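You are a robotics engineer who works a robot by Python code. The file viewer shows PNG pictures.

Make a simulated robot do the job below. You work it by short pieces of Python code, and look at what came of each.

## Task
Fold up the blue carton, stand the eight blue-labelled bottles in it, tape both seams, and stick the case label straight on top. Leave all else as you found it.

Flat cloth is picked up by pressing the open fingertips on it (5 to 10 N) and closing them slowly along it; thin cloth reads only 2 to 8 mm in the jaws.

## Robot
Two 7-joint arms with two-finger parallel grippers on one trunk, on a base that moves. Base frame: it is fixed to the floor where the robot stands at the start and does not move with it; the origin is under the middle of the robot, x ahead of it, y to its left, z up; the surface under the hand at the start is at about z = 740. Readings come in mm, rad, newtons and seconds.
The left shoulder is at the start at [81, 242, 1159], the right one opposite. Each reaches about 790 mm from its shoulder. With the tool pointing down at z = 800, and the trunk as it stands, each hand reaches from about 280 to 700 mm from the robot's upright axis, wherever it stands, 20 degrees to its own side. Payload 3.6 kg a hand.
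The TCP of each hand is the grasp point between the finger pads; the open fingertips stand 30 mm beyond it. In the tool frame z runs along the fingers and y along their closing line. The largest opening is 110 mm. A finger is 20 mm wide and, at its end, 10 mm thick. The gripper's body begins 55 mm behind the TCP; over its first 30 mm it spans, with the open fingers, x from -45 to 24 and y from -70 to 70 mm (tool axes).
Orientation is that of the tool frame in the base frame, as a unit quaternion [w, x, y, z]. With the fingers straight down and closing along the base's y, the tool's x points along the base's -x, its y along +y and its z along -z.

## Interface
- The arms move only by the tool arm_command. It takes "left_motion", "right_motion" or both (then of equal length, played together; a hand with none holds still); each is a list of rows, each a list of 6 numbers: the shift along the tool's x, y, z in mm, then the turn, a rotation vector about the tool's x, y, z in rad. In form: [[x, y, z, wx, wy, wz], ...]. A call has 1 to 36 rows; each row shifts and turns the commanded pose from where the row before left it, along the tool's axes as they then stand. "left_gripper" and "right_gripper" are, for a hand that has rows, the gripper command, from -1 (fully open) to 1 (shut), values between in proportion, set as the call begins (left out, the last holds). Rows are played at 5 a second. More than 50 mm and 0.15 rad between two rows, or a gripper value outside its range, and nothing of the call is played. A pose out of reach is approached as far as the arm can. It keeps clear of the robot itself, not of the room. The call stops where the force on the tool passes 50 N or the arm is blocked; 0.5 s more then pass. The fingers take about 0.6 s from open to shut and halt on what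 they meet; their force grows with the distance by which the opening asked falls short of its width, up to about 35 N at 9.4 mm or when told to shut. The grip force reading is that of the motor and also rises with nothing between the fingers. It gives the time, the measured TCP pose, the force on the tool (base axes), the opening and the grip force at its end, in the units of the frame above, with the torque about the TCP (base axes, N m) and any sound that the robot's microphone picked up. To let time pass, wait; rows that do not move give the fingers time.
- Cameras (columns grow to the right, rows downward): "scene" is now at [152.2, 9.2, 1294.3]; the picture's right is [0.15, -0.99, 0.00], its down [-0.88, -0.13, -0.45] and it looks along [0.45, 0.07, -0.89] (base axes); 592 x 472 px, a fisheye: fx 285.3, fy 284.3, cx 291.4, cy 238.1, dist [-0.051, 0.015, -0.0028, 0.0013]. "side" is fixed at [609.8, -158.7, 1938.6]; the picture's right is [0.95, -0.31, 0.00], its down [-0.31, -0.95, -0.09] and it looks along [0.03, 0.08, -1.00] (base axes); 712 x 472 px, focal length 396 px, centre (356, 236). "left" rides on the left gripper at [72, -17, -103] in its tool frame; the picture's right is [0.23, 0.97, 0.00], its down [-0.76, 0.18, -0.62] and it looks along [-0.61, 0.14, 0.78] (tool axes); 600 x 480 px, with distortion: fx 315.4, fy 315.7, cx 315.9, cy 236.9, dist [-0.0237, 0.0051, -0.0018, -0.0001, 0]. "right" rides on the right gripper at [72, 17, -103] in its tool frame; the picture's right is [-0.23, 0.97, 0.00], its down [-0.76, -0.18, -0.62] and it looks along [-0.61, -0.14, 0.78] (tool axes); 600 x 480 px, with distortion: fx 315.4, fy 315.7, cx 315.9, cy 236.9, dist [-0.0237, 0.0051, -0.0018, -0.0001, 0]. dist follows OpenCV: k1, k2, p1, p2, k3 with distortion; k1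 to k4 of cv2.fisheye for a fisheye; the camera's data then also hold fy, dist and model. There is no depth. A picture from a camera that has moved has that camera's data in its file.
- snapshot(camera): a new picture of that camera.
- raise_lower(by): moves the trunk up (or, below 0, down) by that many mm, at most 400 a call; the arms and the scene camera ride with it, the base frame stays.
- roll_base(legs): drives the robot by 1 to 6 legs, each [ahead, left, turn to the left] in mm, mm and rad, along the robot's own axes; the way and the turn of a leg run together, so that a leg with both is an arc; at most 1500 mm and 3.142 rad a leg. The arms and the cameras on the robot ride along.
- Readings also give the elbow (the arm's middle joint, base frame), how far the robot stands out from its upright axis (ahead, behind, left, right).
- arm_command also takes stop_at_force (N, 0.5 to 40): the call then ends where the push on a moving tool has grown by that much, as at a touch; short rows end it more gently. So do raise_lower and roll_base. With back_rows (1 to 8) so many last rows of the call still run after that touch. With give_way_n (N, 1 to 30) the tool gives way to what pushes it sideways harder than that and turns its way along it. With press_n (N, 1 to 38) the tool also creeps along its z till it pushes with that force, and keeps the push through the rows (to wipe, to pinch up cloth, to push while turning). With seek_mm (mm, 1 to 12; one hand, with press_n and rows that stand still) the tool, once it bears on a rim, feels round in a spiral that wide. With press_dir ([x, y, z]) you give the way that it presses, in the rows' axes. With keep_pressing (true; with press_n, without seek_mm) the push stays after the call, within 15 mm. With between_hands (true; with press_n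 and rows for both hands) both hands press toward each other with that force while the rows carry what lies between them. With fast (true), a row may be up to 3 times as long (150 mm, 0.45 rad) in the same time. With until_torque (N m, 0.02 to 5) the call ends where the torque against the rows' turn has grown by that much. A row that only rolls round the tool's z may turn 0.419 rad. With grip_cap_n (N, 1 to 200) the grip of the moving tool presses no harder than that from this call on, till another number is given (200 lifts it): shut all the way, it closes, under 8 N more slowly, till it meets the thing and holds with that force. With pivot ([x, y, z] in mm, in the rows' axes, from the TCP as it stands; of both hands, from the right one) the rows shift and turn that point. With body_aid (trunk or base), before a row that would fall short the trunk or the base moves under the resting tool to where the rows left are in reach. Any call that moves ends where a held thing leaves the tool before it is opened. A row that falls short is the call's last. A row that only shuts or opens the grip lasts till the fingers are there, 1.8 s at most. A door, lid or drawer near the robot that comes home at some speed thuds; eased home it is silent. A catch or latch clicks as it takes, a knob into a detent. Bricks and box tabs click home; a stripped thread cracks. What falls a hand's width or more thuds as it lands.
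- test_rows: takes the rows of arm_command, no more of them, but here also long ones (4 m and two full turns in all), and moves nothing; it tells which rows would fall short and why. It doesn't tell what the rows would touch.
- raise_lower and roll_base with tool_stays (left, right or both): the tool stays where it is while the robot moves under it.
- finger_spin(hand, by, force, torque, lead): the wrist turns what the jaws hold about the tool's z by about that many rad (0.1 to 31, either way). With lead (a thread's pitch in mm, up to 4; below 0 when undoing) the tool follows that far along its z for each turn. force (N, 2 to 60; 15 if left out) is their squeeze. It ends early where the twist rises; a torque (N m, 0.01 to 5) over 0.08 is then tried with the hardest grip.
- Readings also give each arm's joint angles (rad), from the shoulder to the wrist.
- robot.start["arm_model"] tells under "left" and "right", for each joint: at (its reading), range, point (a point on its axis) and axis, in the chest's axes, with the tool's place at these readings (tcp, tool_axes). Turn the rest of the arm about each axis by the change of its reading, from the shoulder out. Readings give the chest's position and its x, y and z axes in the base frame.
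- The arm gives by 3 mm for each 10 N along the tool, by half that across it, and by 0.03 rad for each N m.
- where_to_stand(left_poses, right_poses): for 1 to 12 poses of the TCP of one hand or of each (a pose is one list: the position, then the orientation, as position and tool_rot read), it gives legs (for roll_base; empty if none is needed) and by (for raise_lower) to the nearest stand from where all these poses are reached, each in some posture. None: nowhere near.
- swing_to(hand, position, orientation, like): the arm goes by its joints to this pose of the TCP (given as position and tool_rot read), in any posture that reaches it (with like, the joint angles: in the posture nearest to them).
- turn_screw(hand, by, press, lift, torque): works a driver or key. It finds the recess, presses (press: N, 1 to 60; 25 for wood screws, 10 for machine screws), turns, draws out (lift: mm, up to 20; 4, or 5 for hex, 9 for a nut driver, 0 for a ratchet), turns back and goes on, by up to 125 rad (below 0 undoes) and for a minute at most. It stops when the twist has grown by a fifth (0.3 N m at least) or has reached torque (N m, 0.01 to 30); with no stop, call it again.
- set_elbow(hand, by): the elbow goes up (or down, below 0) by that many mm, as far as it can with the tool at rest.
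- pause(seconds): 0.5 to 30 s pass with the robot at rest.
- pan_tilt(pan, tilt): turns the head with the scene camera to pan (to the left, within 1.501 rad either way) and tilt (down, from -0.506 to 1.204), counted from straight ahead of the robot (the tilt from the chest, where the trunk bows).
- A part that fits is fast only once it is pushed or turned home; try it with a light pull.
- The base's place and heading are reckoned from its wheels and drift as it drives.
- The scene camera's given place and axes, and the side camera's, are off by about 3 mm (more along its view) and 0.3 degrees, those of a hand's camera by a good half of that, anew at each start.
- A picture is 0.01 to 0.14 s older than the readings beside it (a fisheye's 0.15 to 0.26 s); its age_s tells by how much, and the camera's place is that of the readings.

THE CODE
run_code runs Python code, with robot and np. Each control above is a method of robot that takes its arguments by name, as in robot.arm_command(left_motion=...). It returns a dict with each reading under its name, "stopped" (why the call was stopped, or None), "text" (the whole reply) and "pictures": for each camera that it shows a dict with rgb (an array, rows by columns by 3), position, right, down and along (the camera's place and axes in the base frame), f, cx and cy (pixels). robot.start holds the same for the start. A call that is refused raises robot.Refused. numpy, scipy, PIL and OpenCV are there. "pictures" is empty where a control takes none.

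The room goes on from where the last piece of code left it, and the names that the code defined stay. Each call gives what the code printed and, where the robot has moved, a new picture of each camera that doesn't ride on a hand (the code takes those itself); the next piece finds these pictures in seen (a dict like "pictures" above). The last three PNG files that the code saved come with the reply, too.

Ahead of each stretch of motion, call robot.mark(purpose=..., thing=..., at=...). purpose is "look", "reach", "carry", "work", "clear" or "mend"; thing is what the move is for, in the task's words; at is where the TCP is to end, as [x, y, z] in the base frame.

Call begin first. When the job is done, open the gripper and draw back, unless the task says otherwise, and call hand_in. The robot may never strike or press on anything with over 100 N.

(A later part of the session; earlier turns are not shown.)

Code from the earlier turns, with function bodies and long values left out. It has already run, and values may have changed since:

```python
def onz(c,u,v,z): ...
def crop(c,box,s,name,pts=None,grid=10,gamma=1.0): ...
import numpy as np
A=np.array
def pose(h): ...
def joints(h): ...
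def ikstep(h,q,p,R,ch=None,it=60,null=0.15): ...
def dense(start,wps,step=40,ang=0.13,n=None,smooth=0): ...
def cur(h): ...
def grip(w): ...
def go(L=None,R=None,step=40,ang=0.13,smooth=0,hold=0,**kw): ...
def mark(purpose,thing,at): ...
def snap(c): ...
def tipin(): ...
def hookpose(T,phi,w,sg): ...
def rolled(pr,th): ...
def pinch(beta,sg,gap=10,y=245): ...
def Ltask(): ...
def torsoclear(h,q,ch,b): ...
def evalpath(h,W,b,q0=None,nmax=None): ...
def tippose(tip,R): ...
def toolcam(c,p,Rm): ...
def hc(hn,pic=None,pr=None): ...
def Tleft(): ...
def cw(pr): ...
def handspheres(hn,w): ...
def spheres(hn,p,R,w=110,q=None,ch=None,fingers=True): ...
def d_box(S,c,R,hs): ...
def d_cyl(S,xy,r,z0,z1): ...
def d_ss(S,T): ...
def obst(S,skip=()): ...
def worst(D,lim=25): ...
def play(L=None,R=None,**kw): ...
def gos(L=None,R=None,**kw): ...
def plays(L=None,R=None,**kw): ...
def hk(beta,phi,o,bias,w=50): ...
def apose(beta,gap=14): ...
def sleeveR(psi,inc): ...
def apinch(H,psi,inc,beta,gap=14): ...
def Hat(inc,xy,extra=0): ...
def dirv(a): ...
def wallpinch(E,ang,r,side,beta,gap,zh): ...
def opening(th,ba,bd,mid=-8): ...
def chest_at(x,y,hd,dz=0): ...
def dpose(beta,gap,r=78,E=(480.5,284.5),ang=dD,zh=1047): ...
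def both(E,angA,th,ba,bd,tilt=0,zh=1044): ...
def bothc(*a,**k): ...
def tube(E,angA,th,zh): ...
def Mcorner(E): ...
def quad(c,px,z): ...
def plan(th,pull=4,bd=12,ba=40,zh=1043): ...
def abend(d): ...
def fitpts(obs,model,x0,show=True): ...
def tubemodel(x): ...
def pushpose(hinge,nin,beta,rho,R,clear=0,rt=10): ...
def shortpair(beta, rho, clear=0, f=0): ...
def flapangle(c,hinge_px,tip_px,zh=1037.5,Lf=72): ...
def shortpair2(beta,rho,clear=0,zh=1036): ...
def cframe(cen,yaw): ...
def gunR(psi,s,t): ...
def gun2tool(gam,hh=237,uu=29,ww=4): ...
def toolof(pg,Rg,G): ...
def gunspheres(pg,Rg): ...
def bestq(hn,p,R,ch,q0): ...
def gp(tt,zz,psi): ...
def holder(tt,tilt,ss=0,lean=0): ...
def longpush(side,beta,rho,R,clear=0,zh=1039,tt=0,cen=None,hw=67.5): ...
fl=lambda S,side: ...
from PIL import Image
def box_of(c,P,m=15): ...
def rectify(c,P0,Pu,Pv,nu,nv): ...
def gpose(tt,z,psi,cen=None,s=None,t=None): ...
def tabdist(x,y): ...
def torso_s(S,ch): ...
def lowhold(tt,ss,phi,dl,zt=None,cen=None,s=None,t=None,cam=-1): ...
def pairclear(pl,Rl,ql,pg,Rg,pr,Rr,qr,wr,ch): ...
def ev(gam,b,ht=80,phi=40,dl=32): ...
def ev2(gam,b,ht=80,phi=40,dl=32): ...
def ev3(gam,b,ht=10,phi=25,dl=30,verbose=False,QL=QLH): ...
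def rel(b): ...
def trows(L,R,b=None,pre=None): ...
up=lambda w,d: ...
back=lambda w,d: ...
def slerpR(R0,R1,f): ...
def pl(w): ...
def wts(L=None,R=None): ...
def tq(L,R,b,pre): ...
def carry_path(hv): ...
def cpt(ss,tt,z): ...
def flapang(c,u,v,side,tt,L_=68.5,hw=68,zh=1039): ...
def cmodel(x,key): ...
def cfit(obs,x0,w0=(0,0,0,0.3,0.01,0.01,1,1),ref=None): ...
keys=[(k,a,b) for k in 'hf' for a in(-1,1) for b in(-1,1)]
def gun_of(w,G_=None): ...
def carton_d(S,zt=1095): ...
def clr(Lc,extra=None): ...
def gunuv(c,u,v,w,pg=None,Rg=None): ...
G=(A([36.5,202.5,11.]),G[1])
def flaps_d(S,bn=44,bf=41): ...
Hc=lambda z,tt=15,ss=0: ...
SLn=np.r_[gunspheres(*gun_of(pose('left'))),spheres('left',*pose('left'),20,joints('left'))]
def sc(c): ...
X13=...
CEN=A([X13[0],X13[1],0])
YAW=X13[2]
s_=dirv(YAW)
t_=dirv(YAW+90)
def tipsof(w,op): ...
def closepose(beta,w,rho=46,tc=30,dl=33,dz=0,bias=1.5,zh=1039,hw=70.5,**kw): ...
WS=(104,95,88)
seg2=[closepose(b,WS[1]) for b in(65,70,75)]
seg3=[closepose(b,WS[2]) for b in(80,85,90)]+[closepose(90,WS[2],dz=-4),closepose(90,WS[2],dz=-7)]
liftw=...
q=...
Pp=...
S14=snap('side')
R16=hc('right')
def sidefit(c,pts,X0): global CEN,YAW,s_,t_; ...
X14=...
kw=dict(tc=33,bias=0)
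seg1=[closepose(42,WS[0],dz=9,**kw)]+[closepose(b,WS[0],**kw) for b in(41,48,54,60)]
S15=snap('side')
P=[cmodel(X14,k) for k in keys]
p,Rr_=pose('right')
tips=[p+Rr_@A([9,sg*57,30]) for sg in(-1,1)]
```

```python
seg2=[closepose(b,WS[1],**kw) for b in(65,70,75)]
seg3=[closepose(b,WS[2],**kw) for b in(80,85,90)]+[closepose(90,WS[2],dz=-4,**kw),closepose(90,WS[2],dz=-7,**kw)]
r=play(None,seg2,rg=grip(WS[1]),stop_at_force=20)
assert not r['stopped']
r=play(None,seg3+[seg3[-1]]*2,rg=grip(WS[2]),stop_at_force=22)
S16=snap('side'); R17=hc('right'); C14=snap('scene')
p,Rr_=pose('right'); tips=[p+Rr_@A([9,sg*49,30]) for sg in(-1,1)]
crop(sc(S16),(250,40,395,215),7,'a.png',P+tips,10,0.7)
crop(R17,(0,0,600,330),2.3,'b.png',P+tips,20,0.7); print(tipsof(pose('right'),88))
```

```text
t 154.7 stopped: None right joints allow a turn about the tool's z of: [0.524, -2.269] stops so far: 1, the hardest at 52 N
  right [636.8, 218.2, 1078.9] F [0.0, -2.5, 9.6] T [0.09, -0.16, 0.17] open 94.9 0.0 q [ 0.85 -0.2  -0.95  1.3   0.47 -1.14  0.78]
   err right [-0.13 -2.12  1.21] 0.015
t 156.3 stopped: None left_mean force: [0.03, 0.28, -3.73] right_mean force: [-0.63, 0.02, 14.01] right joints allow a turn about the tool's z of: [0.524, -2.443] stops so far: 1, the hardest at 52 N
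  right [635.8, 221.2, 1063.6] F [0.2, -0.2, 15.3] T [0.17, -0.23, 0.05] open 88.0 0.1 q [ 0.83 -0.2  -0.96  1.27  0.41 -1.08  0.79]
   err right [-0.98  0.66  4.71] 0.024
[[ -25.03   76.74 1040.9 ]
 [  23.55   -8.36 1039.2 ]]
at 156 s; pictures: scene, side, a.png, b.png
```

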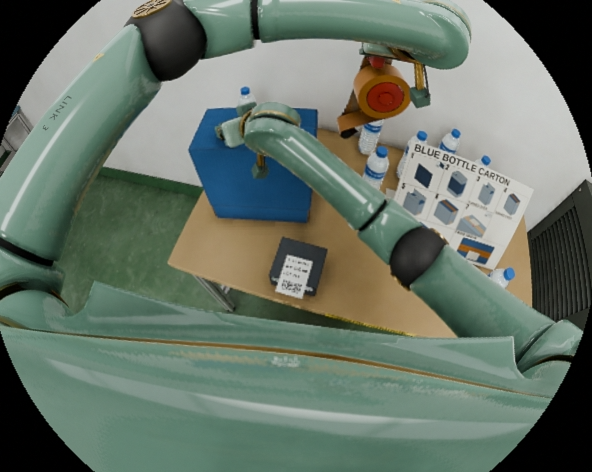

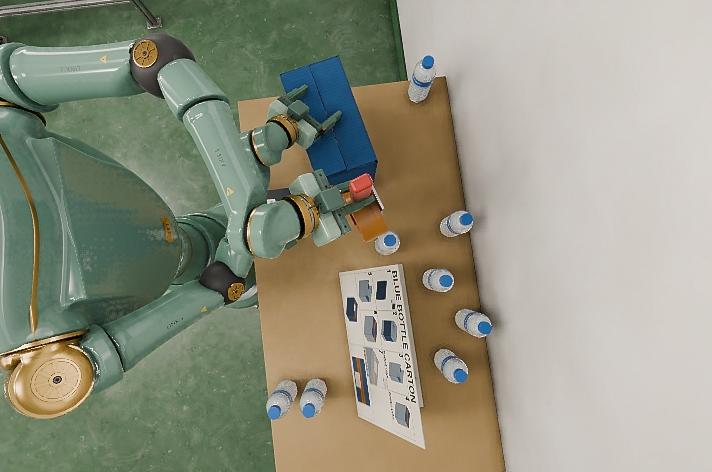

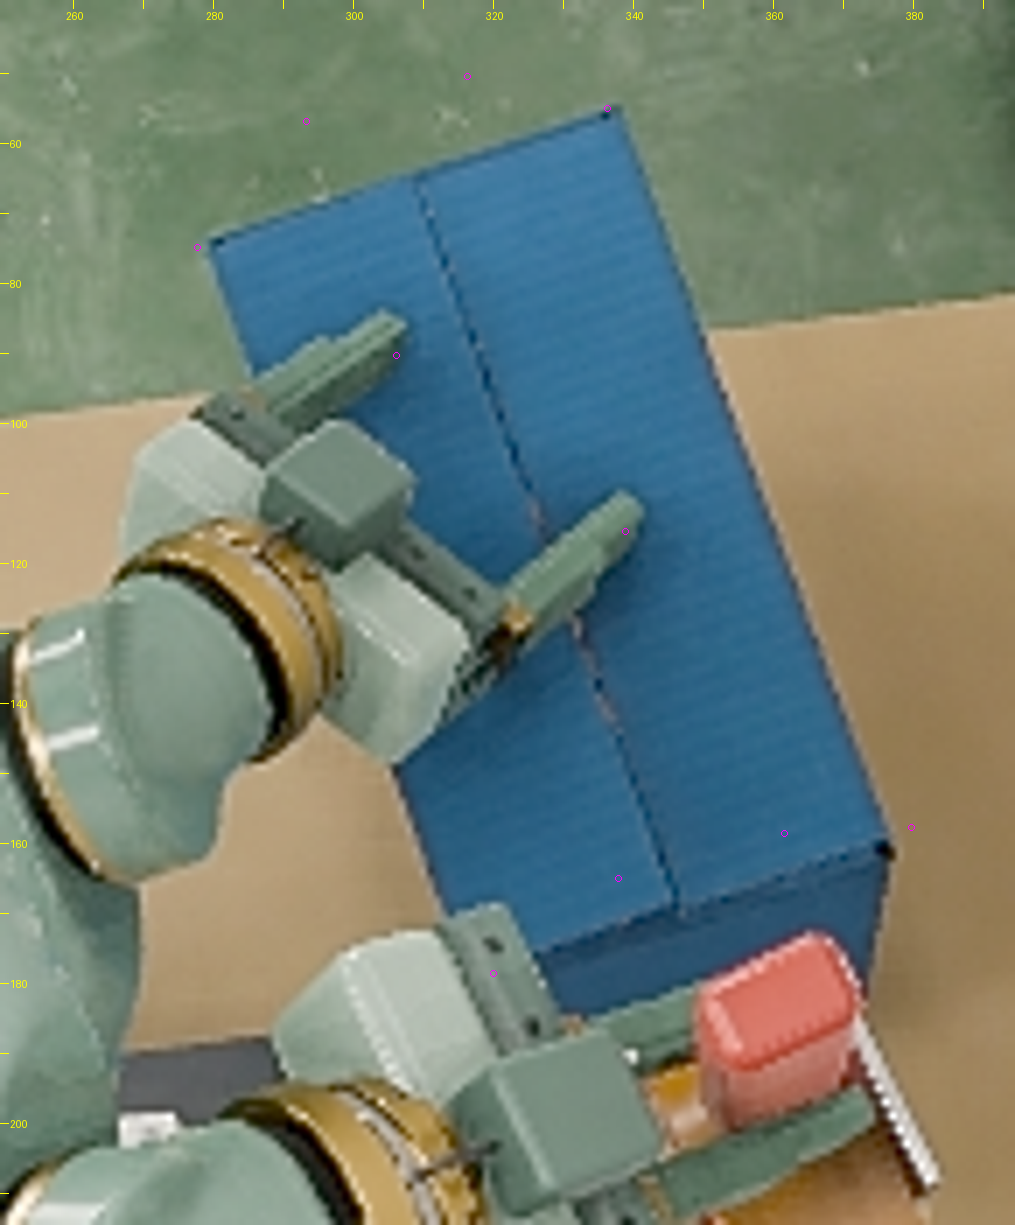

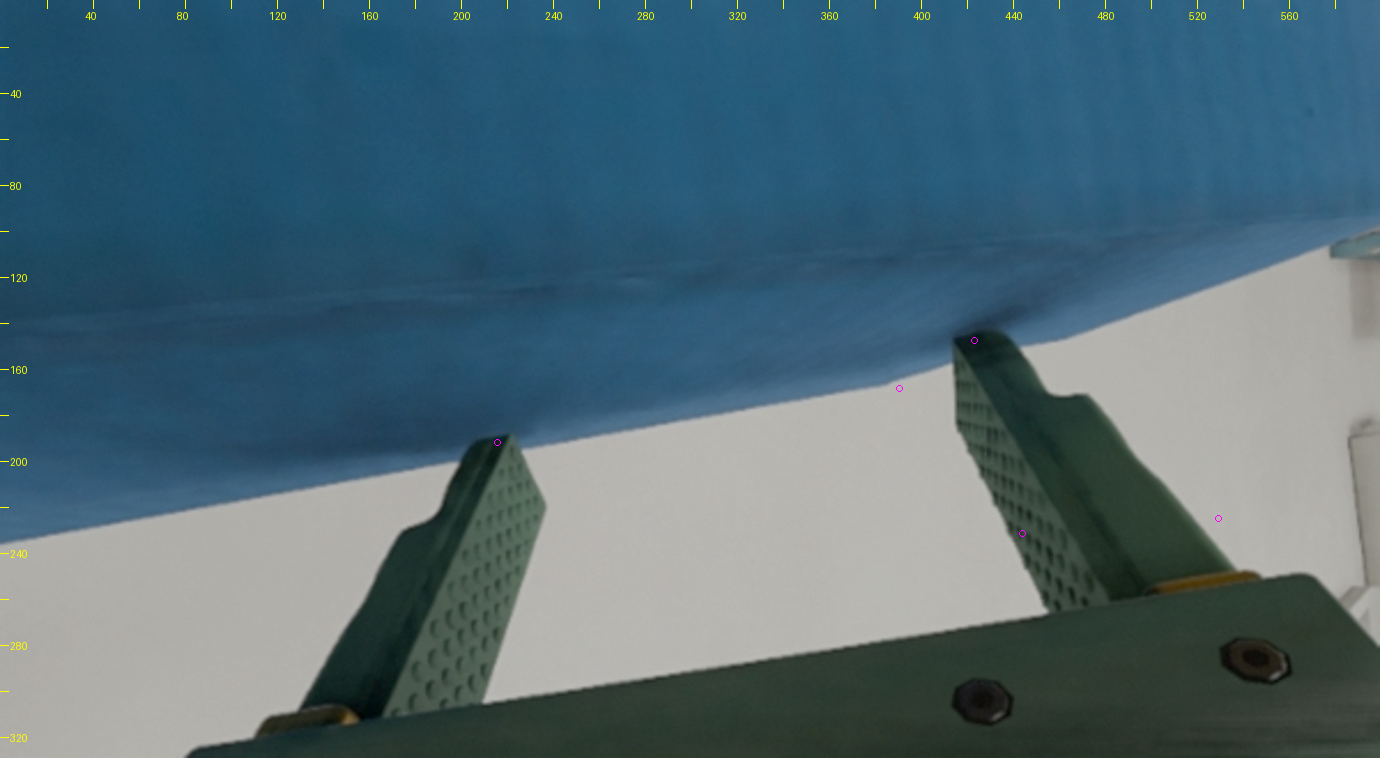

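```python
X14[4:6]=90
X16=sidefit(S16,{('h',1,-1):(376.7,160.5),('h',1,1):(338.3,54.5),('h',-1,1):(279,73.7),('f',1,-1):(347,169.3),('f',-1,-1):(345.6,169.8),('f',1,1):(309.4,64.5),('f',-1,1):(308,65)},X14)
top=1040.5
e1,e2=onz(sc(S16),308.7,64.7,top),onz(sc(S16),346.3,169.5,top); print(e1,e2,np.degrees(np.arctan2(*(e1-e2)[[1,0]]))-90,np.linalg.norm(e1-e2))
print('left end edge dir',(lambda d:np.degrees(np.arctan2(d[1],d[0])))(onz(sc(S16),338.3,54.5,top)-onz(sc(S16),279,73.7,top)))
print('hand cam',[ ((onz(R17,u,v,top)-CEN)@s_,(onz(R17,u,v,top)-CEN)@t_) for u,v in[(385,166),(463,147)]])
print('tips',tipsof(pose('right'),88))
def rollerst(w=None):
    pg,Rg=gun_of(w or pose('left')); return A([(pg-CEN)@s_,(pg-CEN)@t_,pg[2]]).round(1),round(float(np.degrees(np.arctan2(Rg[2,1],Rg[:,1]@t_))),1)
print(rollerst())
SRn=spheres('right',*pose('right'),88,joints('right')); q=joints('left')
for k in [(-170,top-50,100),(-147,top-50,100),(-147,top-50,110),(-147,top,98),(-135,top+11,95),(-100,top+11,92),(-80,top+11,92),(-60,top+11,92),(-40,top+11,92)]:
    g=gpose(*k); w=toolof(*g,G); q,ep,er=ikstep('left',q,*w)
    print(k,q,'%.0f'%ep,'arm %.0f gun %.0f'%(d_ss(spheres('left',*w,20,q),SRn),d_ss(gunspheres(*g),SRn)),worst(obst(gunspheres(*g),('gun',)),60))
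```

```text
[653.6 198.3   1.5  -0.7  90.6  88.4  73.2 134.8]
[[-0.4 -0.3  0.4  0.8 -0.9  1.  -0.6]
 [-0.6  0.5  0.3 -0.1 -0.1 -0.1  0.2]]
[ 649.71  331.99 1040.5 ] [ 657.     64.07 1040.5 ] 1.5584810107040852 268.01755467226985
left end edge dir 0.7516069723134844
hand cam [(np.float64(31.34159946973679), np.float64(100.02188945877681)), (np.float64(-1.6116172945614535), np.float64(131.9980651302822))]
tips [[ -26.36   76.09 1040.9 ]
 [  26.36   -6.51 1039.2 ]]
(array([  -5.6, -189. , 1056.6]), 92.0)
(-170, 990.5, 100) [ 1.64 -0.16 -1.67  1.26  1.24 -1.88  2.05] 0 arm 51 gun 130 {}
(-147, 990.5, 100) [ 1.62 -0.08 -1.63  1.36  1.23 -1.93  2.06] 0 arm 43 gun 110 {}
(-147, 990.5, 110) [ 1.57 -0.26 -1.65  1.1   1.2  -1.97  1.92] 0 arm 42 gun 114 {}
(-147, 1040.5, 98) [ 1.65 -0.04 -1.5   1.4   1.29 -2.02  2.03] 0 arm 68 gun 86 {}
(-135, 1051.5, 95) [ 1.67  0.05 -1.48  1.51  1.31 -2.01  2.06] 0 arm 68 gun 71 {}
(-100, 1051.5, 92) [ 1.67  0.21 -1.46  1.67  1.31 -1.99  2.08] 0 arm 47 gun 42 {}
(-80, 1051.5, 92) [ 1.67  0.27 -1.46  1.73  1.32 -1.98  2.08] 0 arm 37 gun 30 {}
(-60, 1051.5, 92) [ 1.67  0.34 -1.46  1.78  1.32 -1.97  2.07] 0 arm 25 gun 15 {}
(-40, 1051.5, 92) [ 1.67  0.4  -1.46  1.83  1.31 -1.95  2.05] 0 arm 15 gun 0 {}
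at 156 s; pictures: none, as the robot has not moved
```

```python
def gw(tt,z,psi,ss=0):
    pg,Rg=gpose(tt,z,psi); return toolof(pg+ss*s_,Rg,G)
def gstat(r):
    F=A(r.get('left_mean force') or r['left_force'],float)+[0,0,4.05]; Fr=A(r.get('right_mean force') or r['right_force'],float)
    print('roller',*rollerst(),'Fgun(s,t,z)',A([F@s_,F@t_,F[2]]).round(1),'T',r['left_torque'],'Fhold',A([Fr@s_,Fr@t_,Fr[2]]).round(1),'open',r['left_opening'],'elbow',r['left_elbow'],{k:v for k,v in r.items() if 'sound' in k or 'hear' in k})
mark('work','tape the bottom seam',gw(-142,top-45,100)[0])
r=gos([gw(-175,top-20,98),gw(-160,top-45,100)],None,step=20,smooth=10,quiet=True); gstat(r)
r=go([gw(-140,top-45,100)],None,step=4,hold=2,stop_at_force=5,quiet=True); gstat(r); print(r['text'][:300])
C15=snap('scene'); S17=snap('side')
crop(C15,(280,70,420,200),7,'a.png',None,10,0.7); crop(S17,(300,120,410,240),8,'b.png',None,10,0.7)
```

```text
test 4 rows: every row is in reach
roller [   0.  -159.2  994.8] 99.9 Fgun(s,t,z) [-0.1  0.   0.5] T [0.01, 0.04, 0.01] Fhold [-1.1  0.  13.7] open 21.8 elbow [435.9, 225.4, 1327.8] {}
roller [   1.2 -146.5  993. ] 98.8 Fgun(s,t,z) [ 0.2 -3.   0. ] T [-0.6, 0.03, -0.1] Fhold [-0.6 -0.  14. ] open 21.8 elbow [443.1, 249.1, 1327.4] {}
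clock: 160.1
left_position: [649.1, -15.2, 1187.6]
left_tool_rot: [0.459, 0.027, 0.885, 0.072]
left_force: [-0.6, -2.4, -4.3]
left_mean force: [0.27, -2.97, -4.02]
left_torque: [-0.6, 0.03, -0.1]
left_opening: 21.8
left_finger_force: 34.7
left_joint angles: [1.688, -0.052, -1.695, 1.396, 1.278, -1.8
at 160 s; pictures: scene, side, a.png, b.png
```

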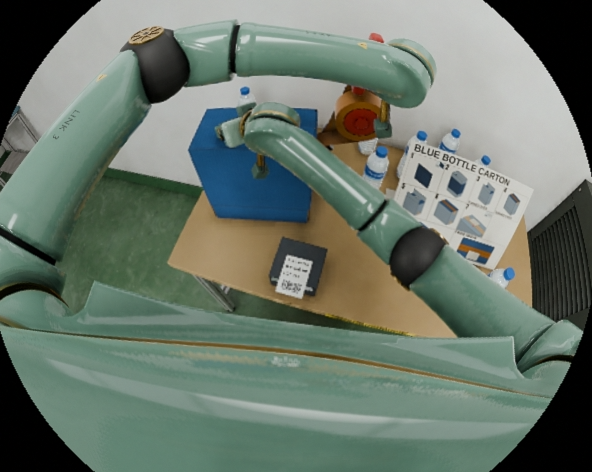

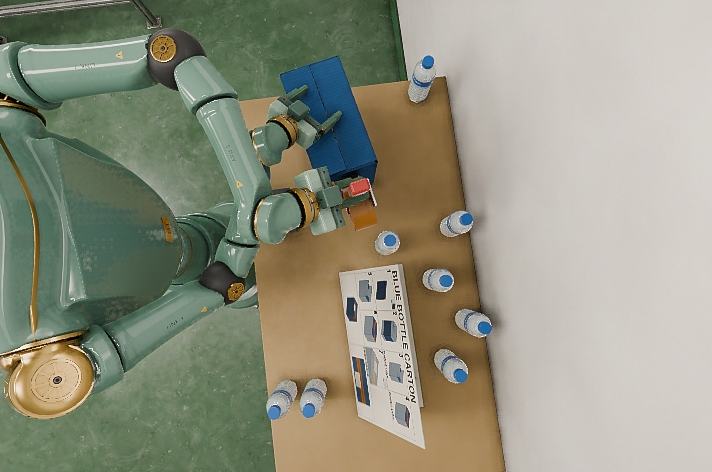

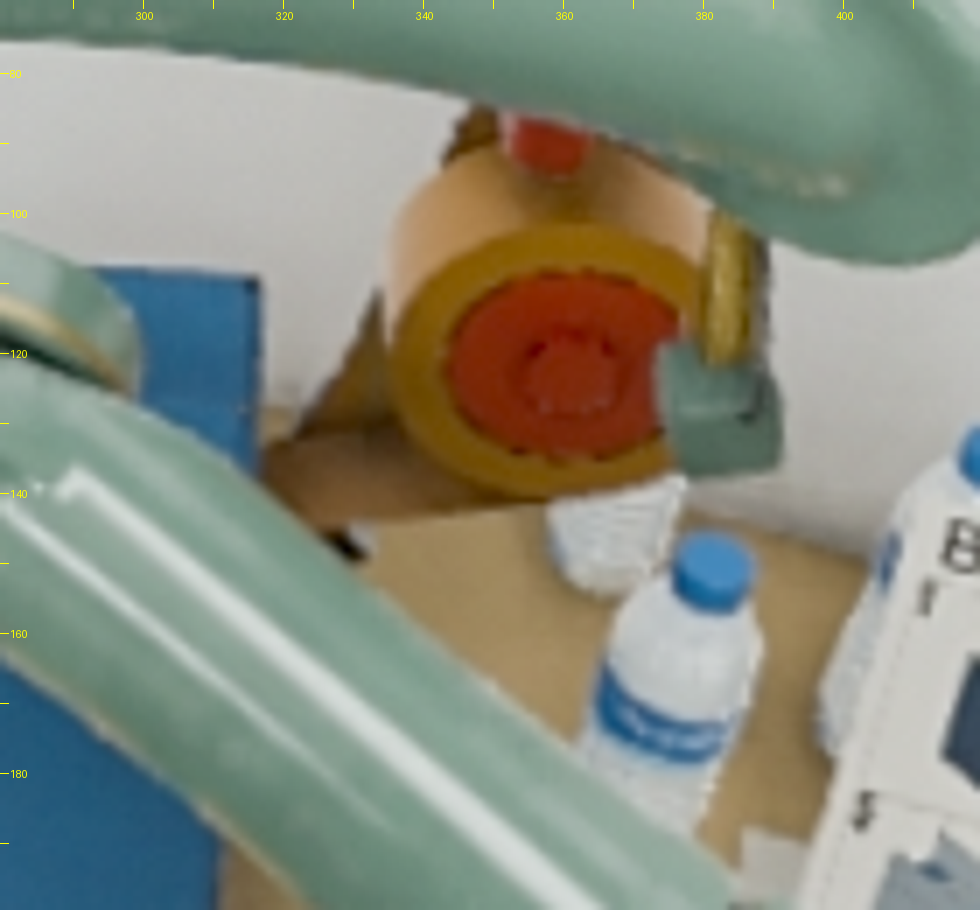

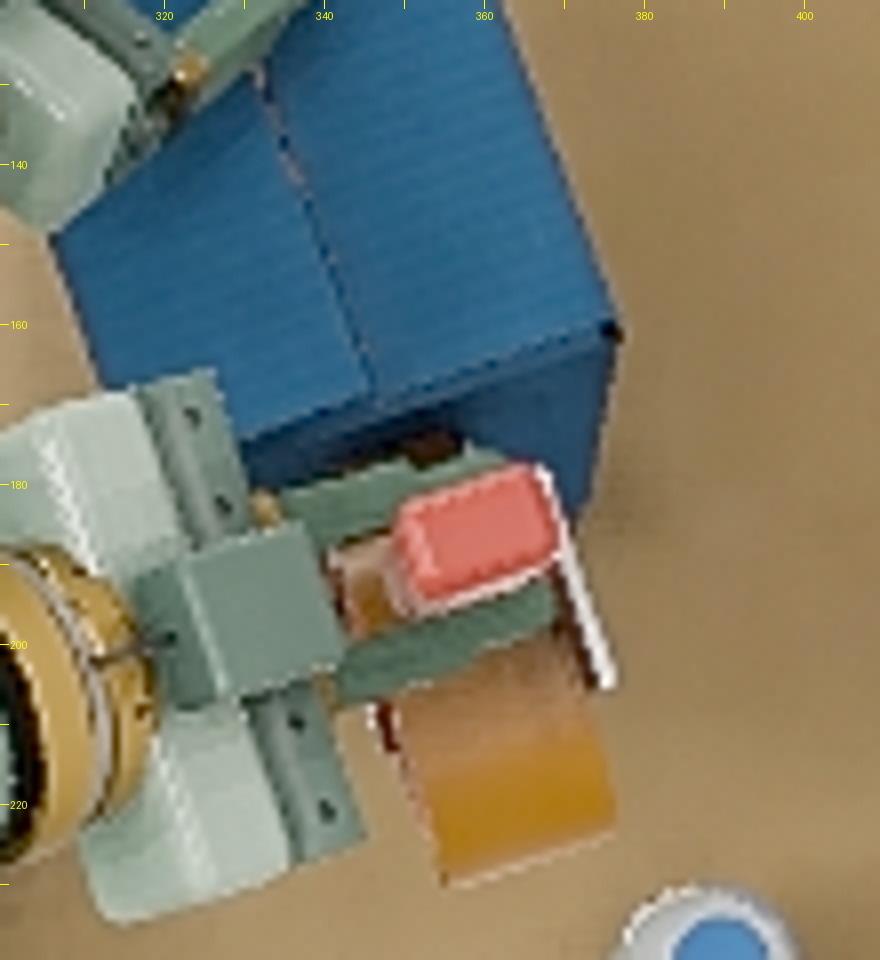

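```python
hp=cur('right'); hp2=(hp[0]+[0,0,-3.5],hp[1])
Lp=[gw(-138,top-45,100),gw(-136,top-45,100),gw(-136,top-45,100)]+[gw(-136,top-45+5*i,100) for i in range(1,6)]
r=play(Lp+[Lp[-1]]*2,[hp2]*10,quiet=True); gstat(r)
C15=snap('scene'); S17=snap('side')
crop(C15,(280,70,420,200),7,'a.png',None,10,0.7); crop(S17,(300,120,410,240),8,'b.png',None,10,0.7)
```

```text
roller [  -0.1 -144.4 1018.5] 98.2 Fgun(s,t,z) [-0.1 -4.8 -0.7] T [-0.9, 0.06, -0.05] Fhold [ 0.2  0.5 19.1] open 21.8 elbow [439.5, 253.8, 1344.8] {'heard': 'rip, rip'}
at 162 s; pictures: scene, side, a.png, b.png
```

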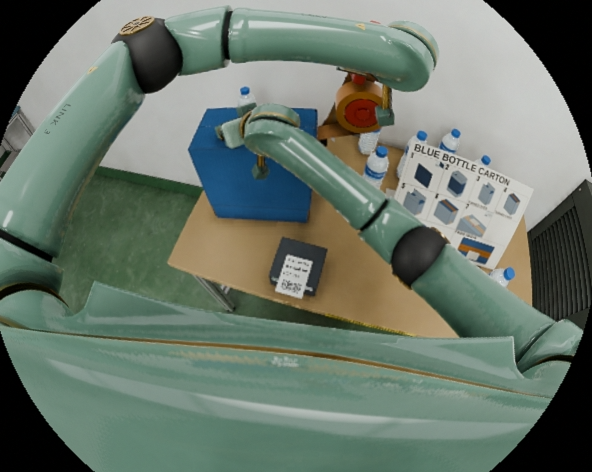

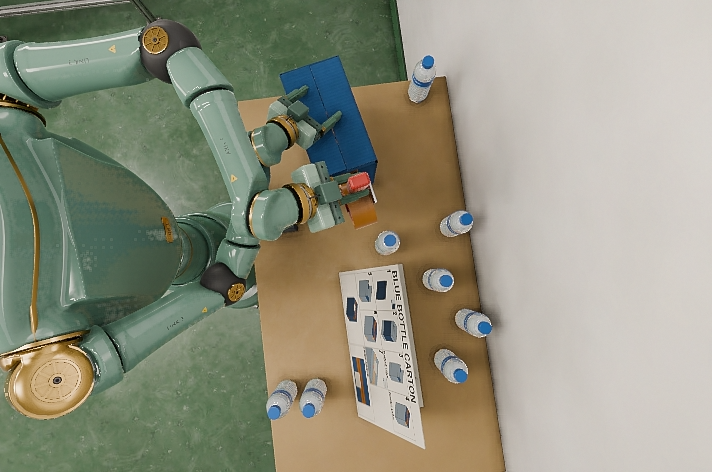

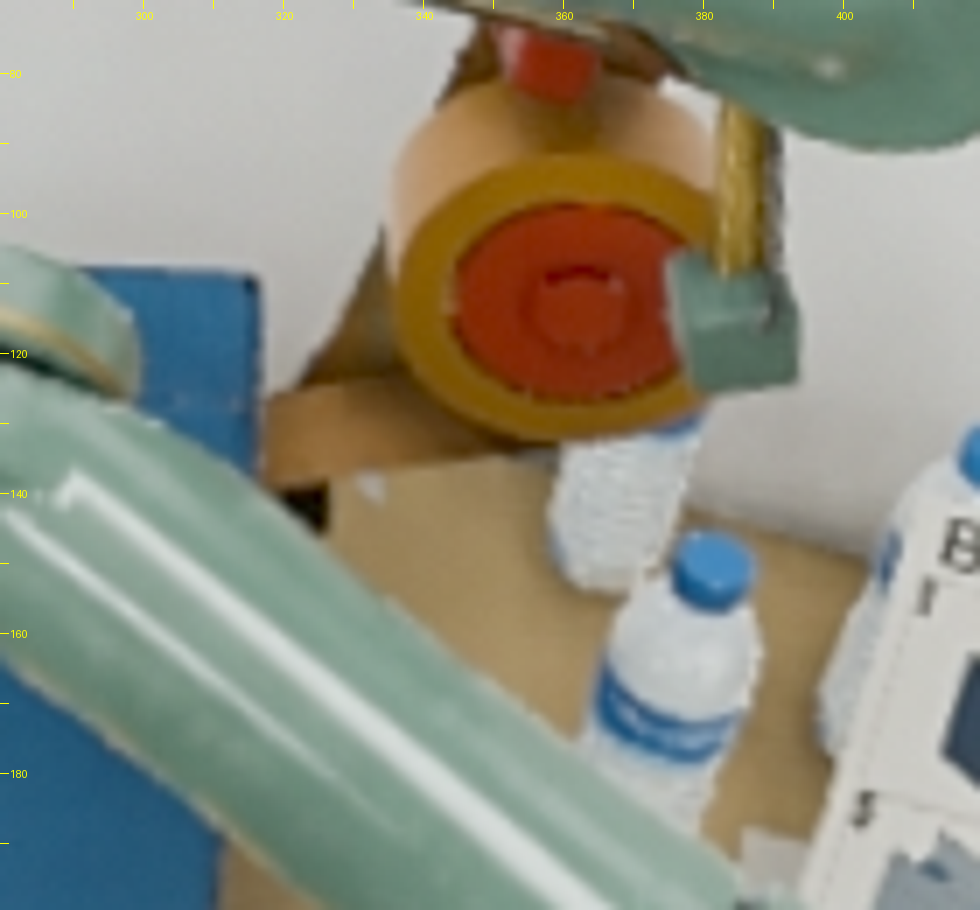

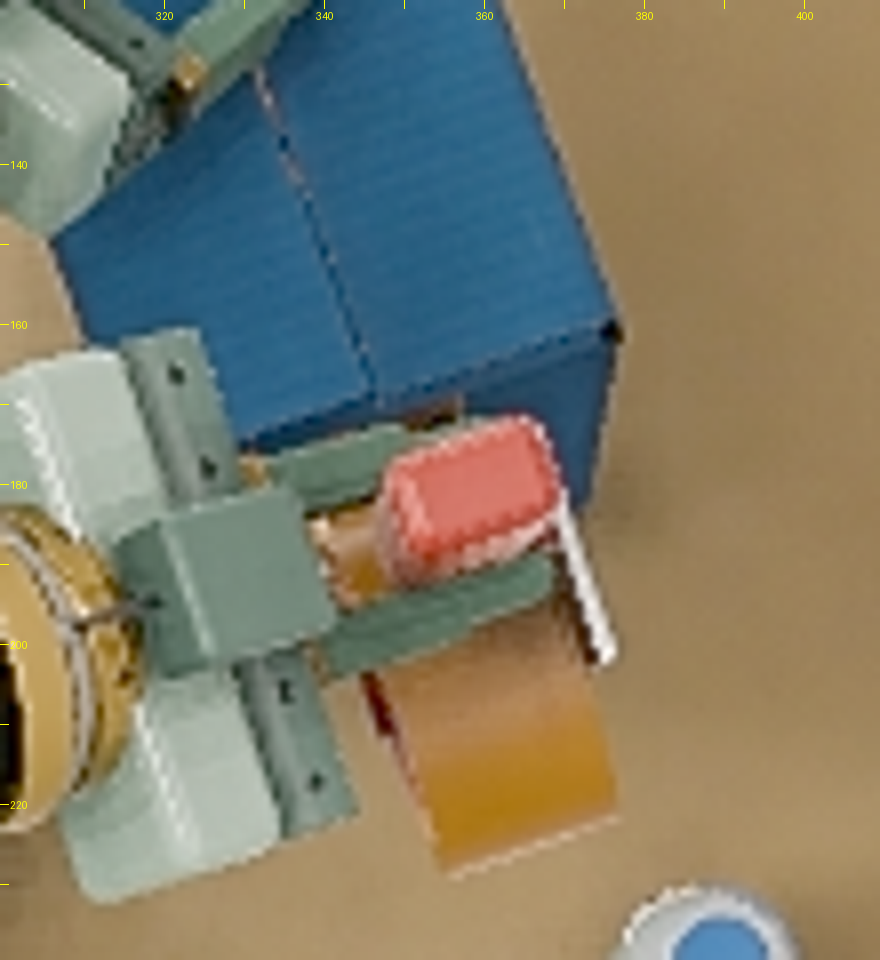

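```python
Lp=[gw(-136,z,100) for z in(1026,1031,1036,1040,1044)]+[gw(-135,1047,99.5),gw(-132,1048.5,99),gw(-127,1048.5,98),gw(-119,1048.5,97),gw(-109,1048.5,96),gw(-99,1048.5,95),gw(-90,1048.5,94)]
r=plays(Lp+[Lp[-1]]*2,None,quiet=True); gstat(r)
C15=snap('scene'); S17=snap('side')
crop(C15,(250,50,400,180),7,'a.png',None,10,0.7); crop(S17,(290,100,410,230),8,'b.png',None,10,0.7)
```

```text
test 14 rows: every row is in reach
roller [   0.5  -90.3 1048.7] 94.2 Fgun(s,t,z) [-0.3  0.1  0. ] T [0.05, 0.05, -0.04] Fhold [-0.3  0.  19.9] open 21.8 elbow [440.3, 331.5, 1362.1] {}
at 165 s; pictures: scene, side, a.png, b.png
```

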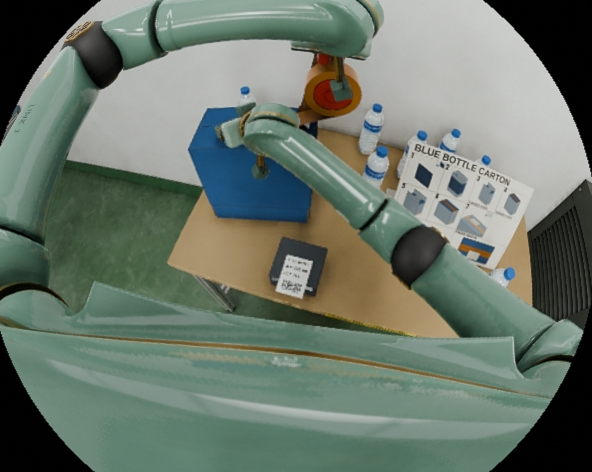

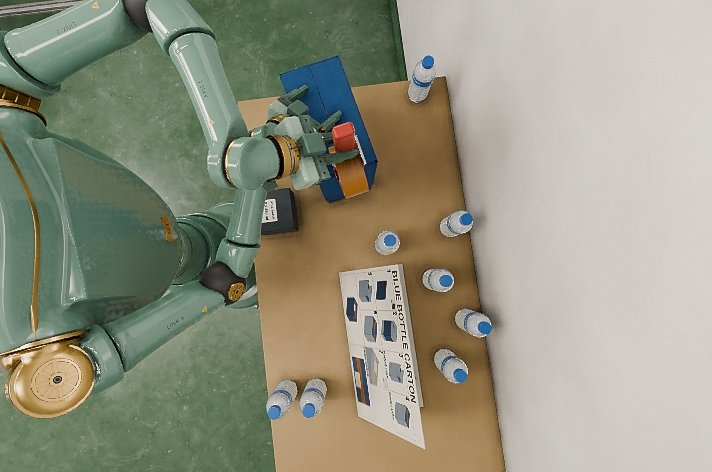

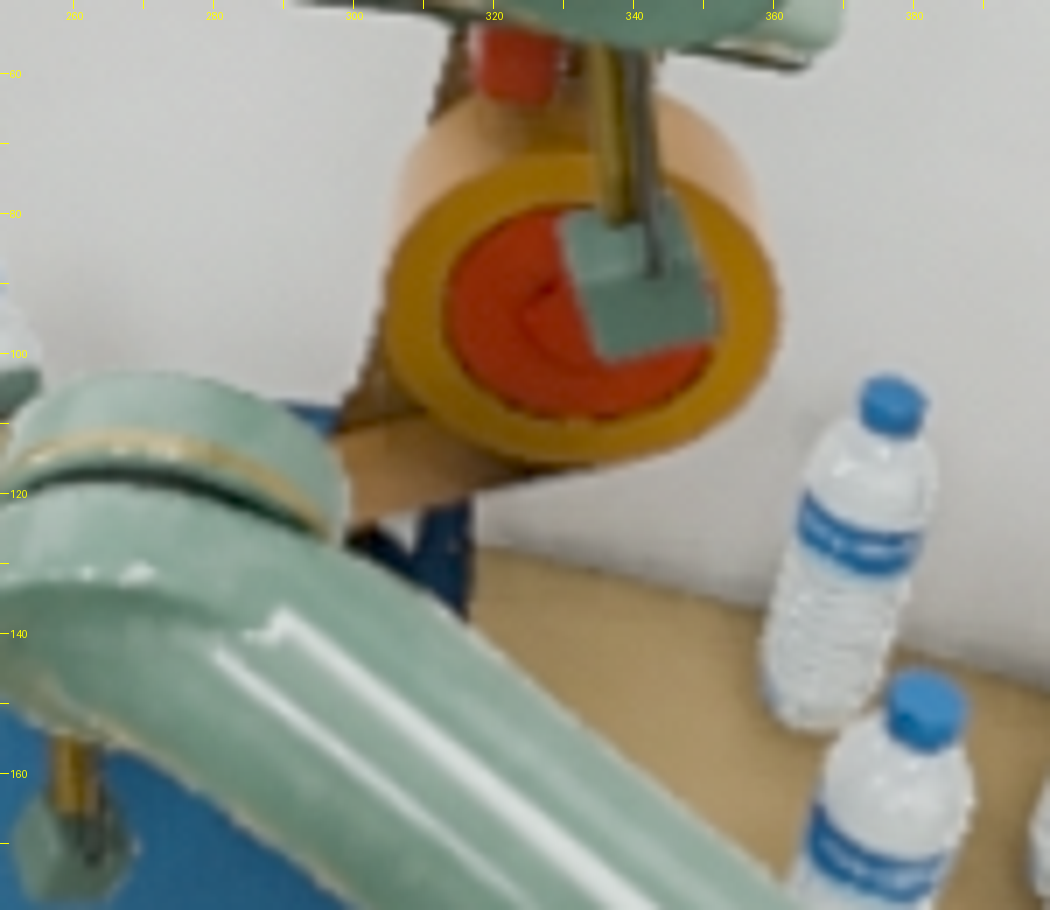

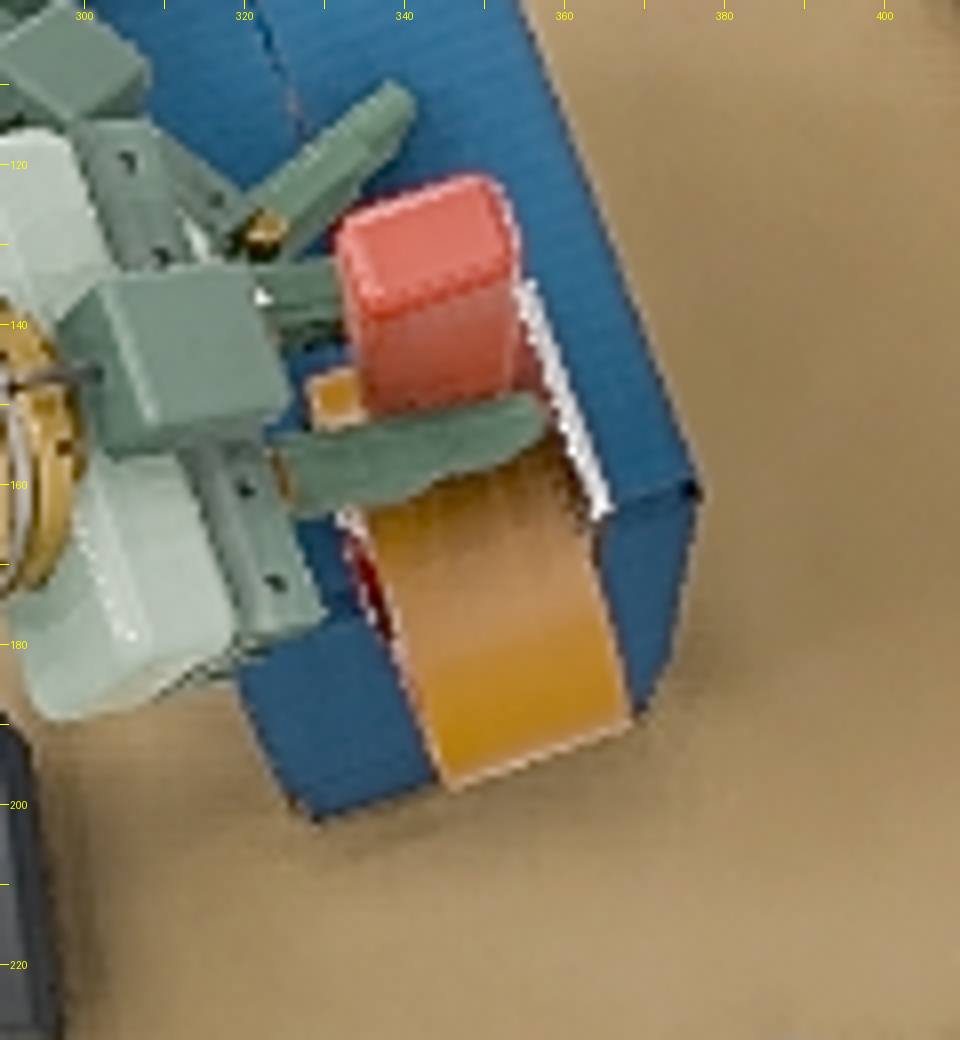

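```python
R18=hc('right'); L14=hc('left')
crop(C15,(290,100,330,145),24,'a.png',None,5,0.45)
Image.fromarray(np.hstack([R18['rgb'][::-1,::-1],L14['rgb']])).save('b.png')
print(r['text'])
```

```text
clock: 165.2
left_position: [646.6, 56.6, 1248.0]
left_tool_rot: [0.461, 0.006, 0.886, 0.038]
left_force: [-0.1, -0.9, -4.2]
left_mean force: [-0.33, 0.05, -4.02]
left_torque: [0.05, 0.05, -0.04]
left_opening: 21.8
left_finger_force: 35.0
left_joint angles: [1.794, 0.209, -1.621, 1.663, 1.368, -1.881, 2.105]
left_elbow: [440.3, 331.5, 1362.1]
right_position: [634.8, 221.1, 1063.4]
right_tool_rot: [0.465, -0.255, 0.836, 0.144]
right_force: [-0.3, 0.0, 19.9]
right_mean force: [-0.3, 0.03, 19.9]
right_torque: [-0.14, -0.54, 0.03]
right_opening: 88.0
right_finger_force: 0.0
right_joint angles: [0.838, -0.194, -0.984, 1.271, 0.401, -1.08, 0.808]
right_elbow: [342.5, -103.1, 1108.7]
left joints allow a turn about the tool's z of: [5.061, -0.873]
trunk travel left (down, up): [-426.0, 337.0]
robot x, y, heading: [82.1, 67.8, -0.042]
stands out: [603.0, 309.0, 331.0, 305.0]
chest position: [101.9, 64.6, 1312.8]
chest axes: [[0.9975, -0.0406, -0.058], [0.0407, 0.9992, 0.0005], [0.0579, -0.0028, 0.9983]]
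head pan, tilt: [0.145, 1.103]
stops so far: 1, the hardest at 52 N
at 165 s; pictures: a.png, b.png
```

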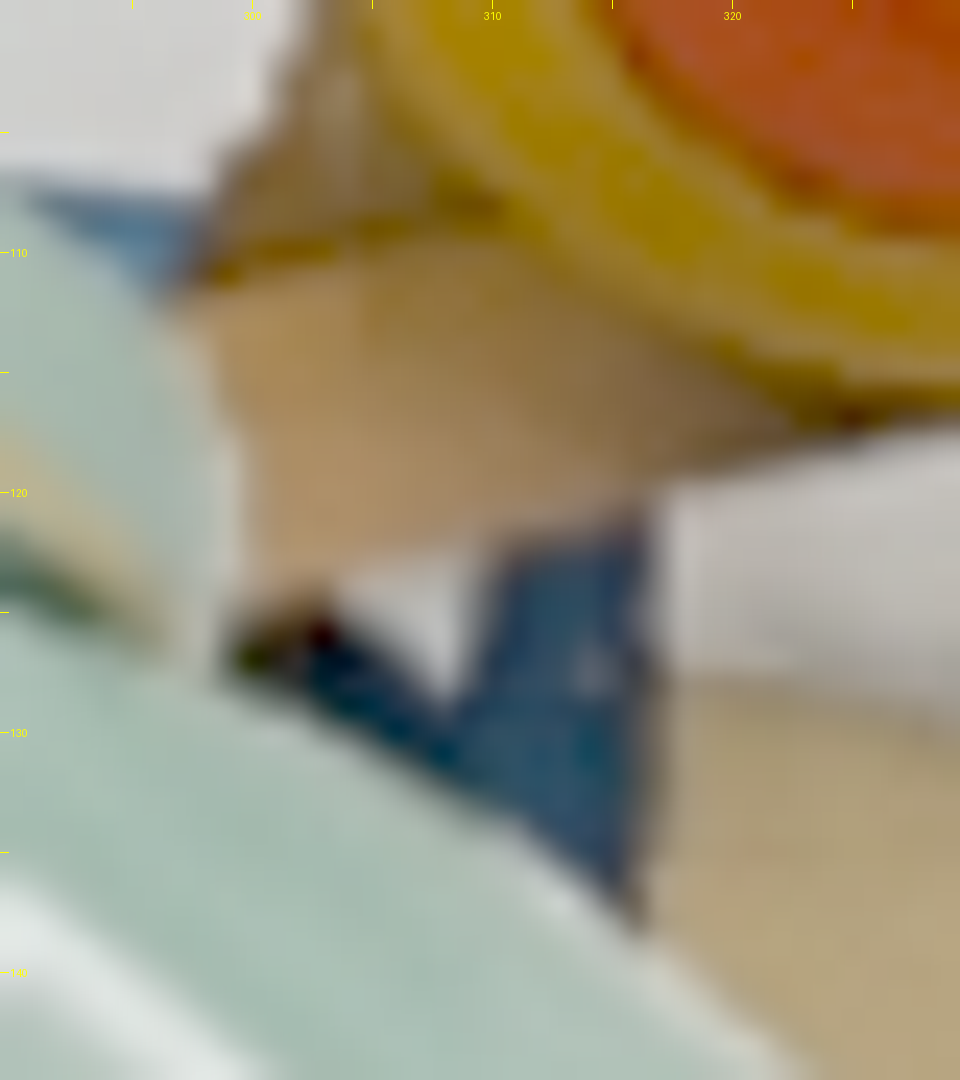

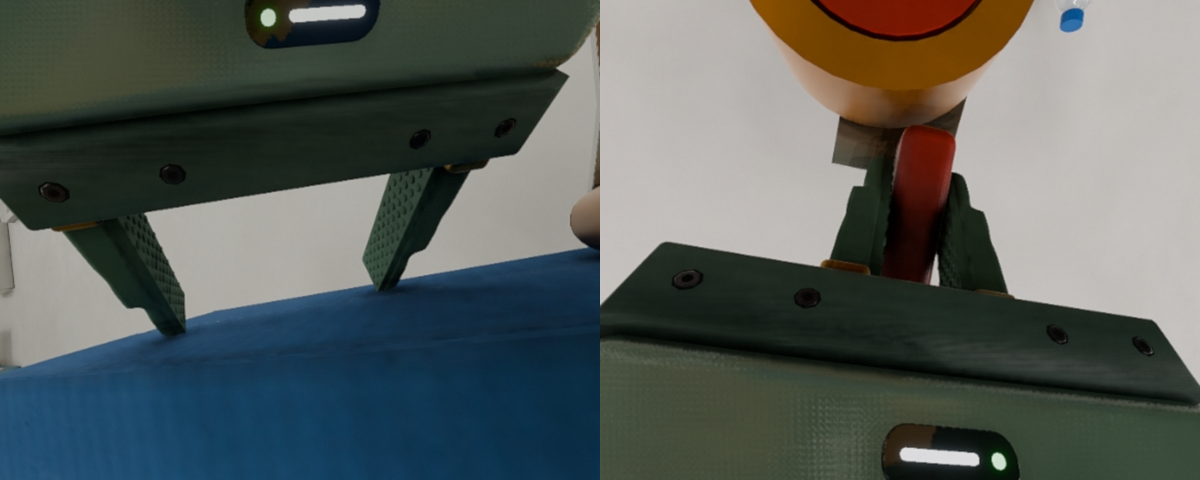

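```python
mark('mend','tape the bottom seam',gw(-195,top+10,100)[0])
r=gos([gw(-100,1062,95),gw(-195,top+20,100)],None,step=20,smooth=10,quiet=True); gstat(r)
C16=snap('scene'); S18=snap('side')
crop(C16,(300,95,380,160),14,'a.png',None,10,0.6); crop(S18,(315,150,390,215),14,'b.png',None,10,0.6)
```

```text
test 7 rows: every row is in reach
roller [   1.4 -196.4 1060.5] 99.8 Fgun(s,t,z) [ 0.9 -0.3 -0.2] T [0.06, 0.03, 0.03] Fhold [-0.3 -0.1 19.4] open 21.8 elbow [417.8, 189.1, 1355.0] {}
at 168 s; pictures: scene, side, a.png, b.png
```

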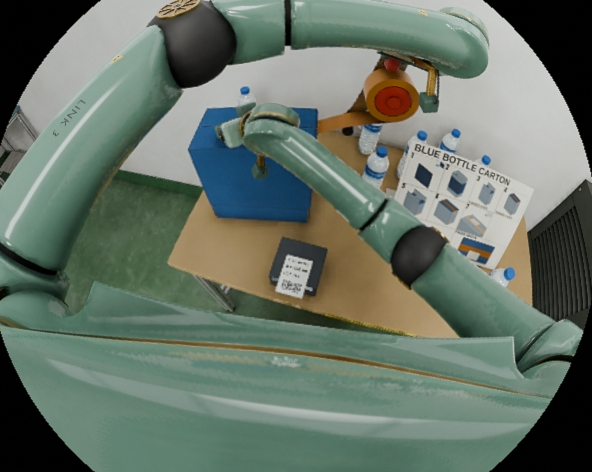

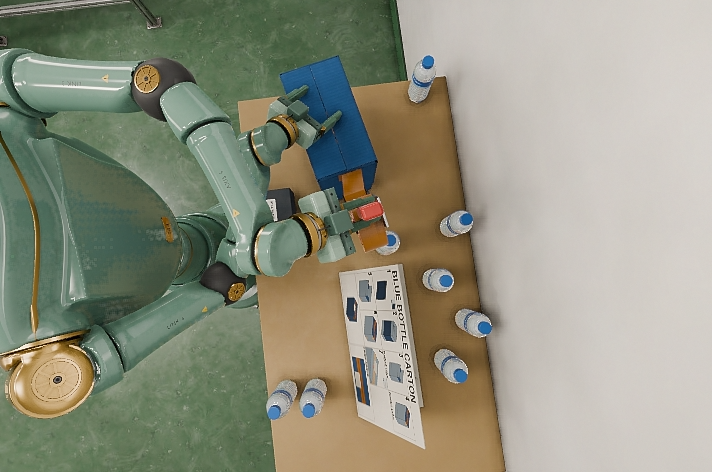

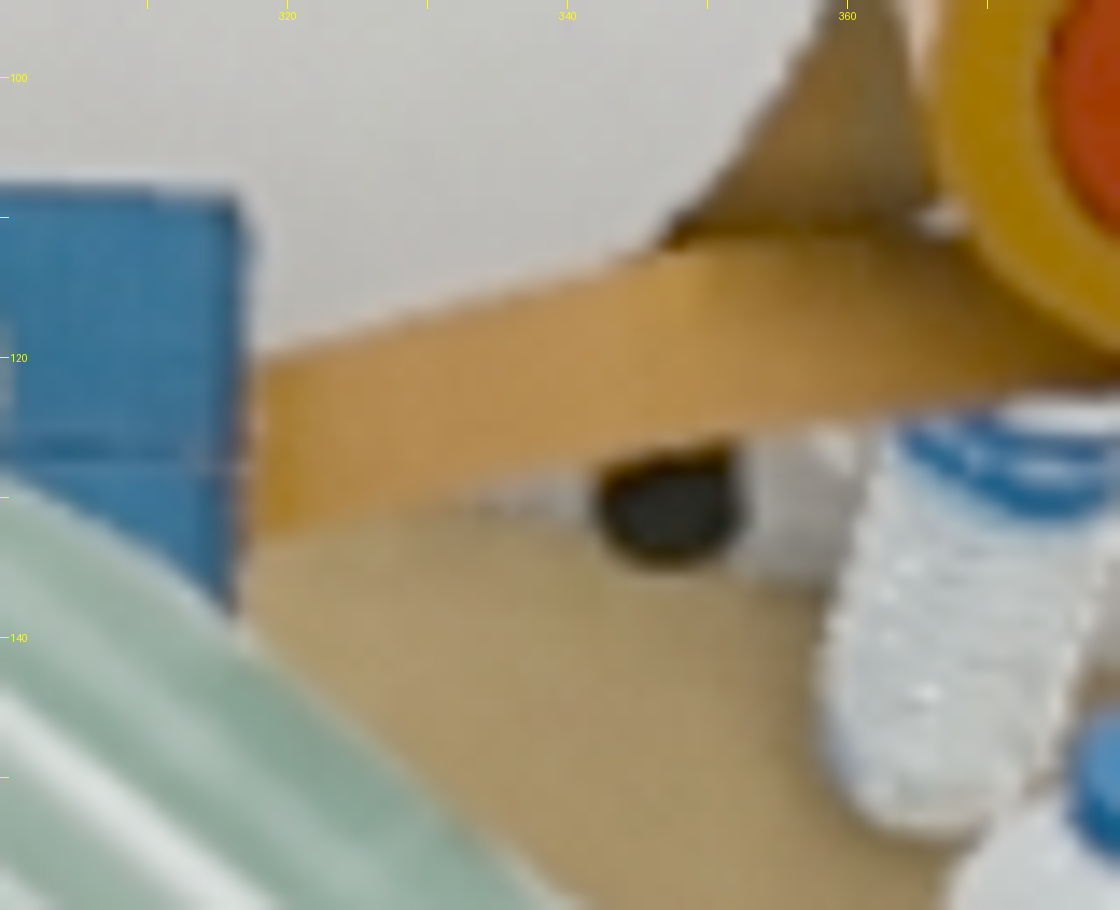

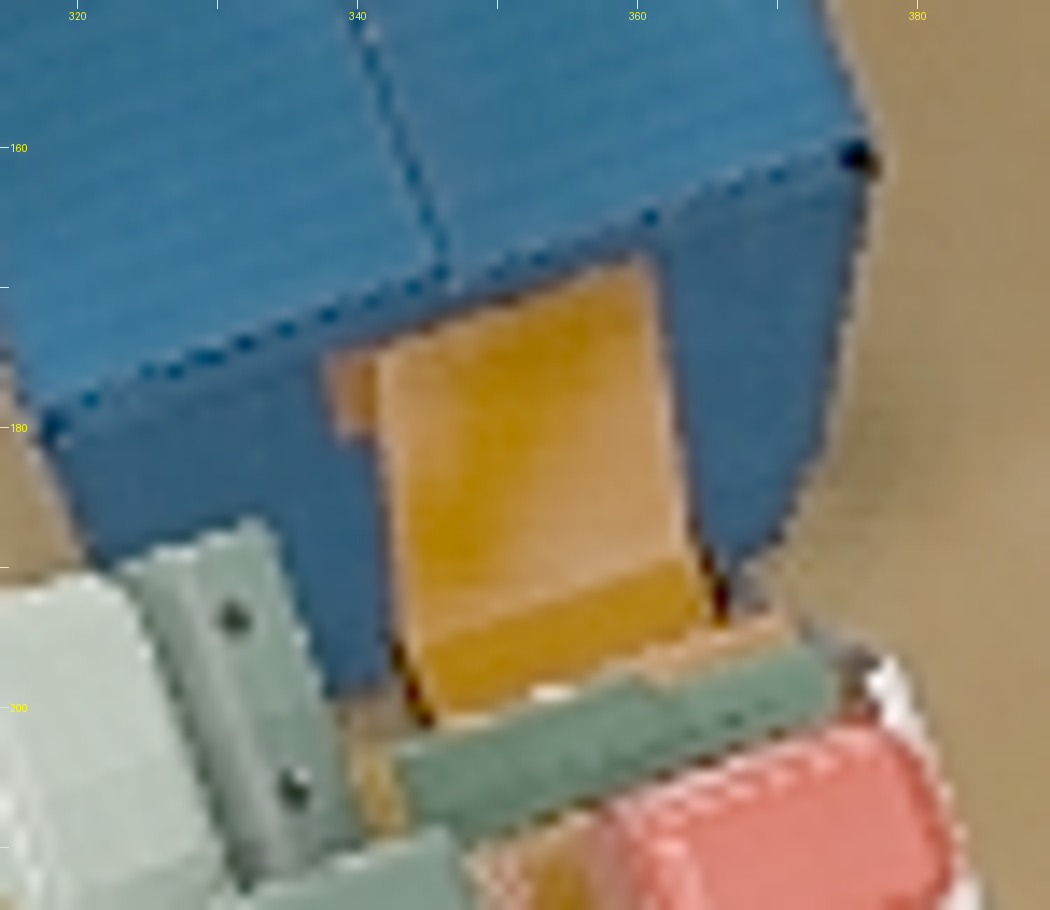

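```python
r=gos([gw(-168,top+8,100)],None,step=12,quiet=True,hold=1); gstat(r)
C17=snap('scene'); S19=snap('side')
crop(C17,(300,95,380,160),14,'a.png',None,10,0.6); crop(S19,(315,150,390,215),14,'b.png',None,10,0.6)
```

```text
test 3 rows: every row is in reach
roller [   1.6 -168.6 1048.1] 99.8 Fgun(s,t,z) [-0.  -0.4  0.1] T [0.04, 0.06, -0.02] Fhold [-0.9 -0.3 19.7] open 21.8 elbow [429.1, 216.8, 1356.6] {}
at 169 s; pictures: scene, side, a.png, b.png
```

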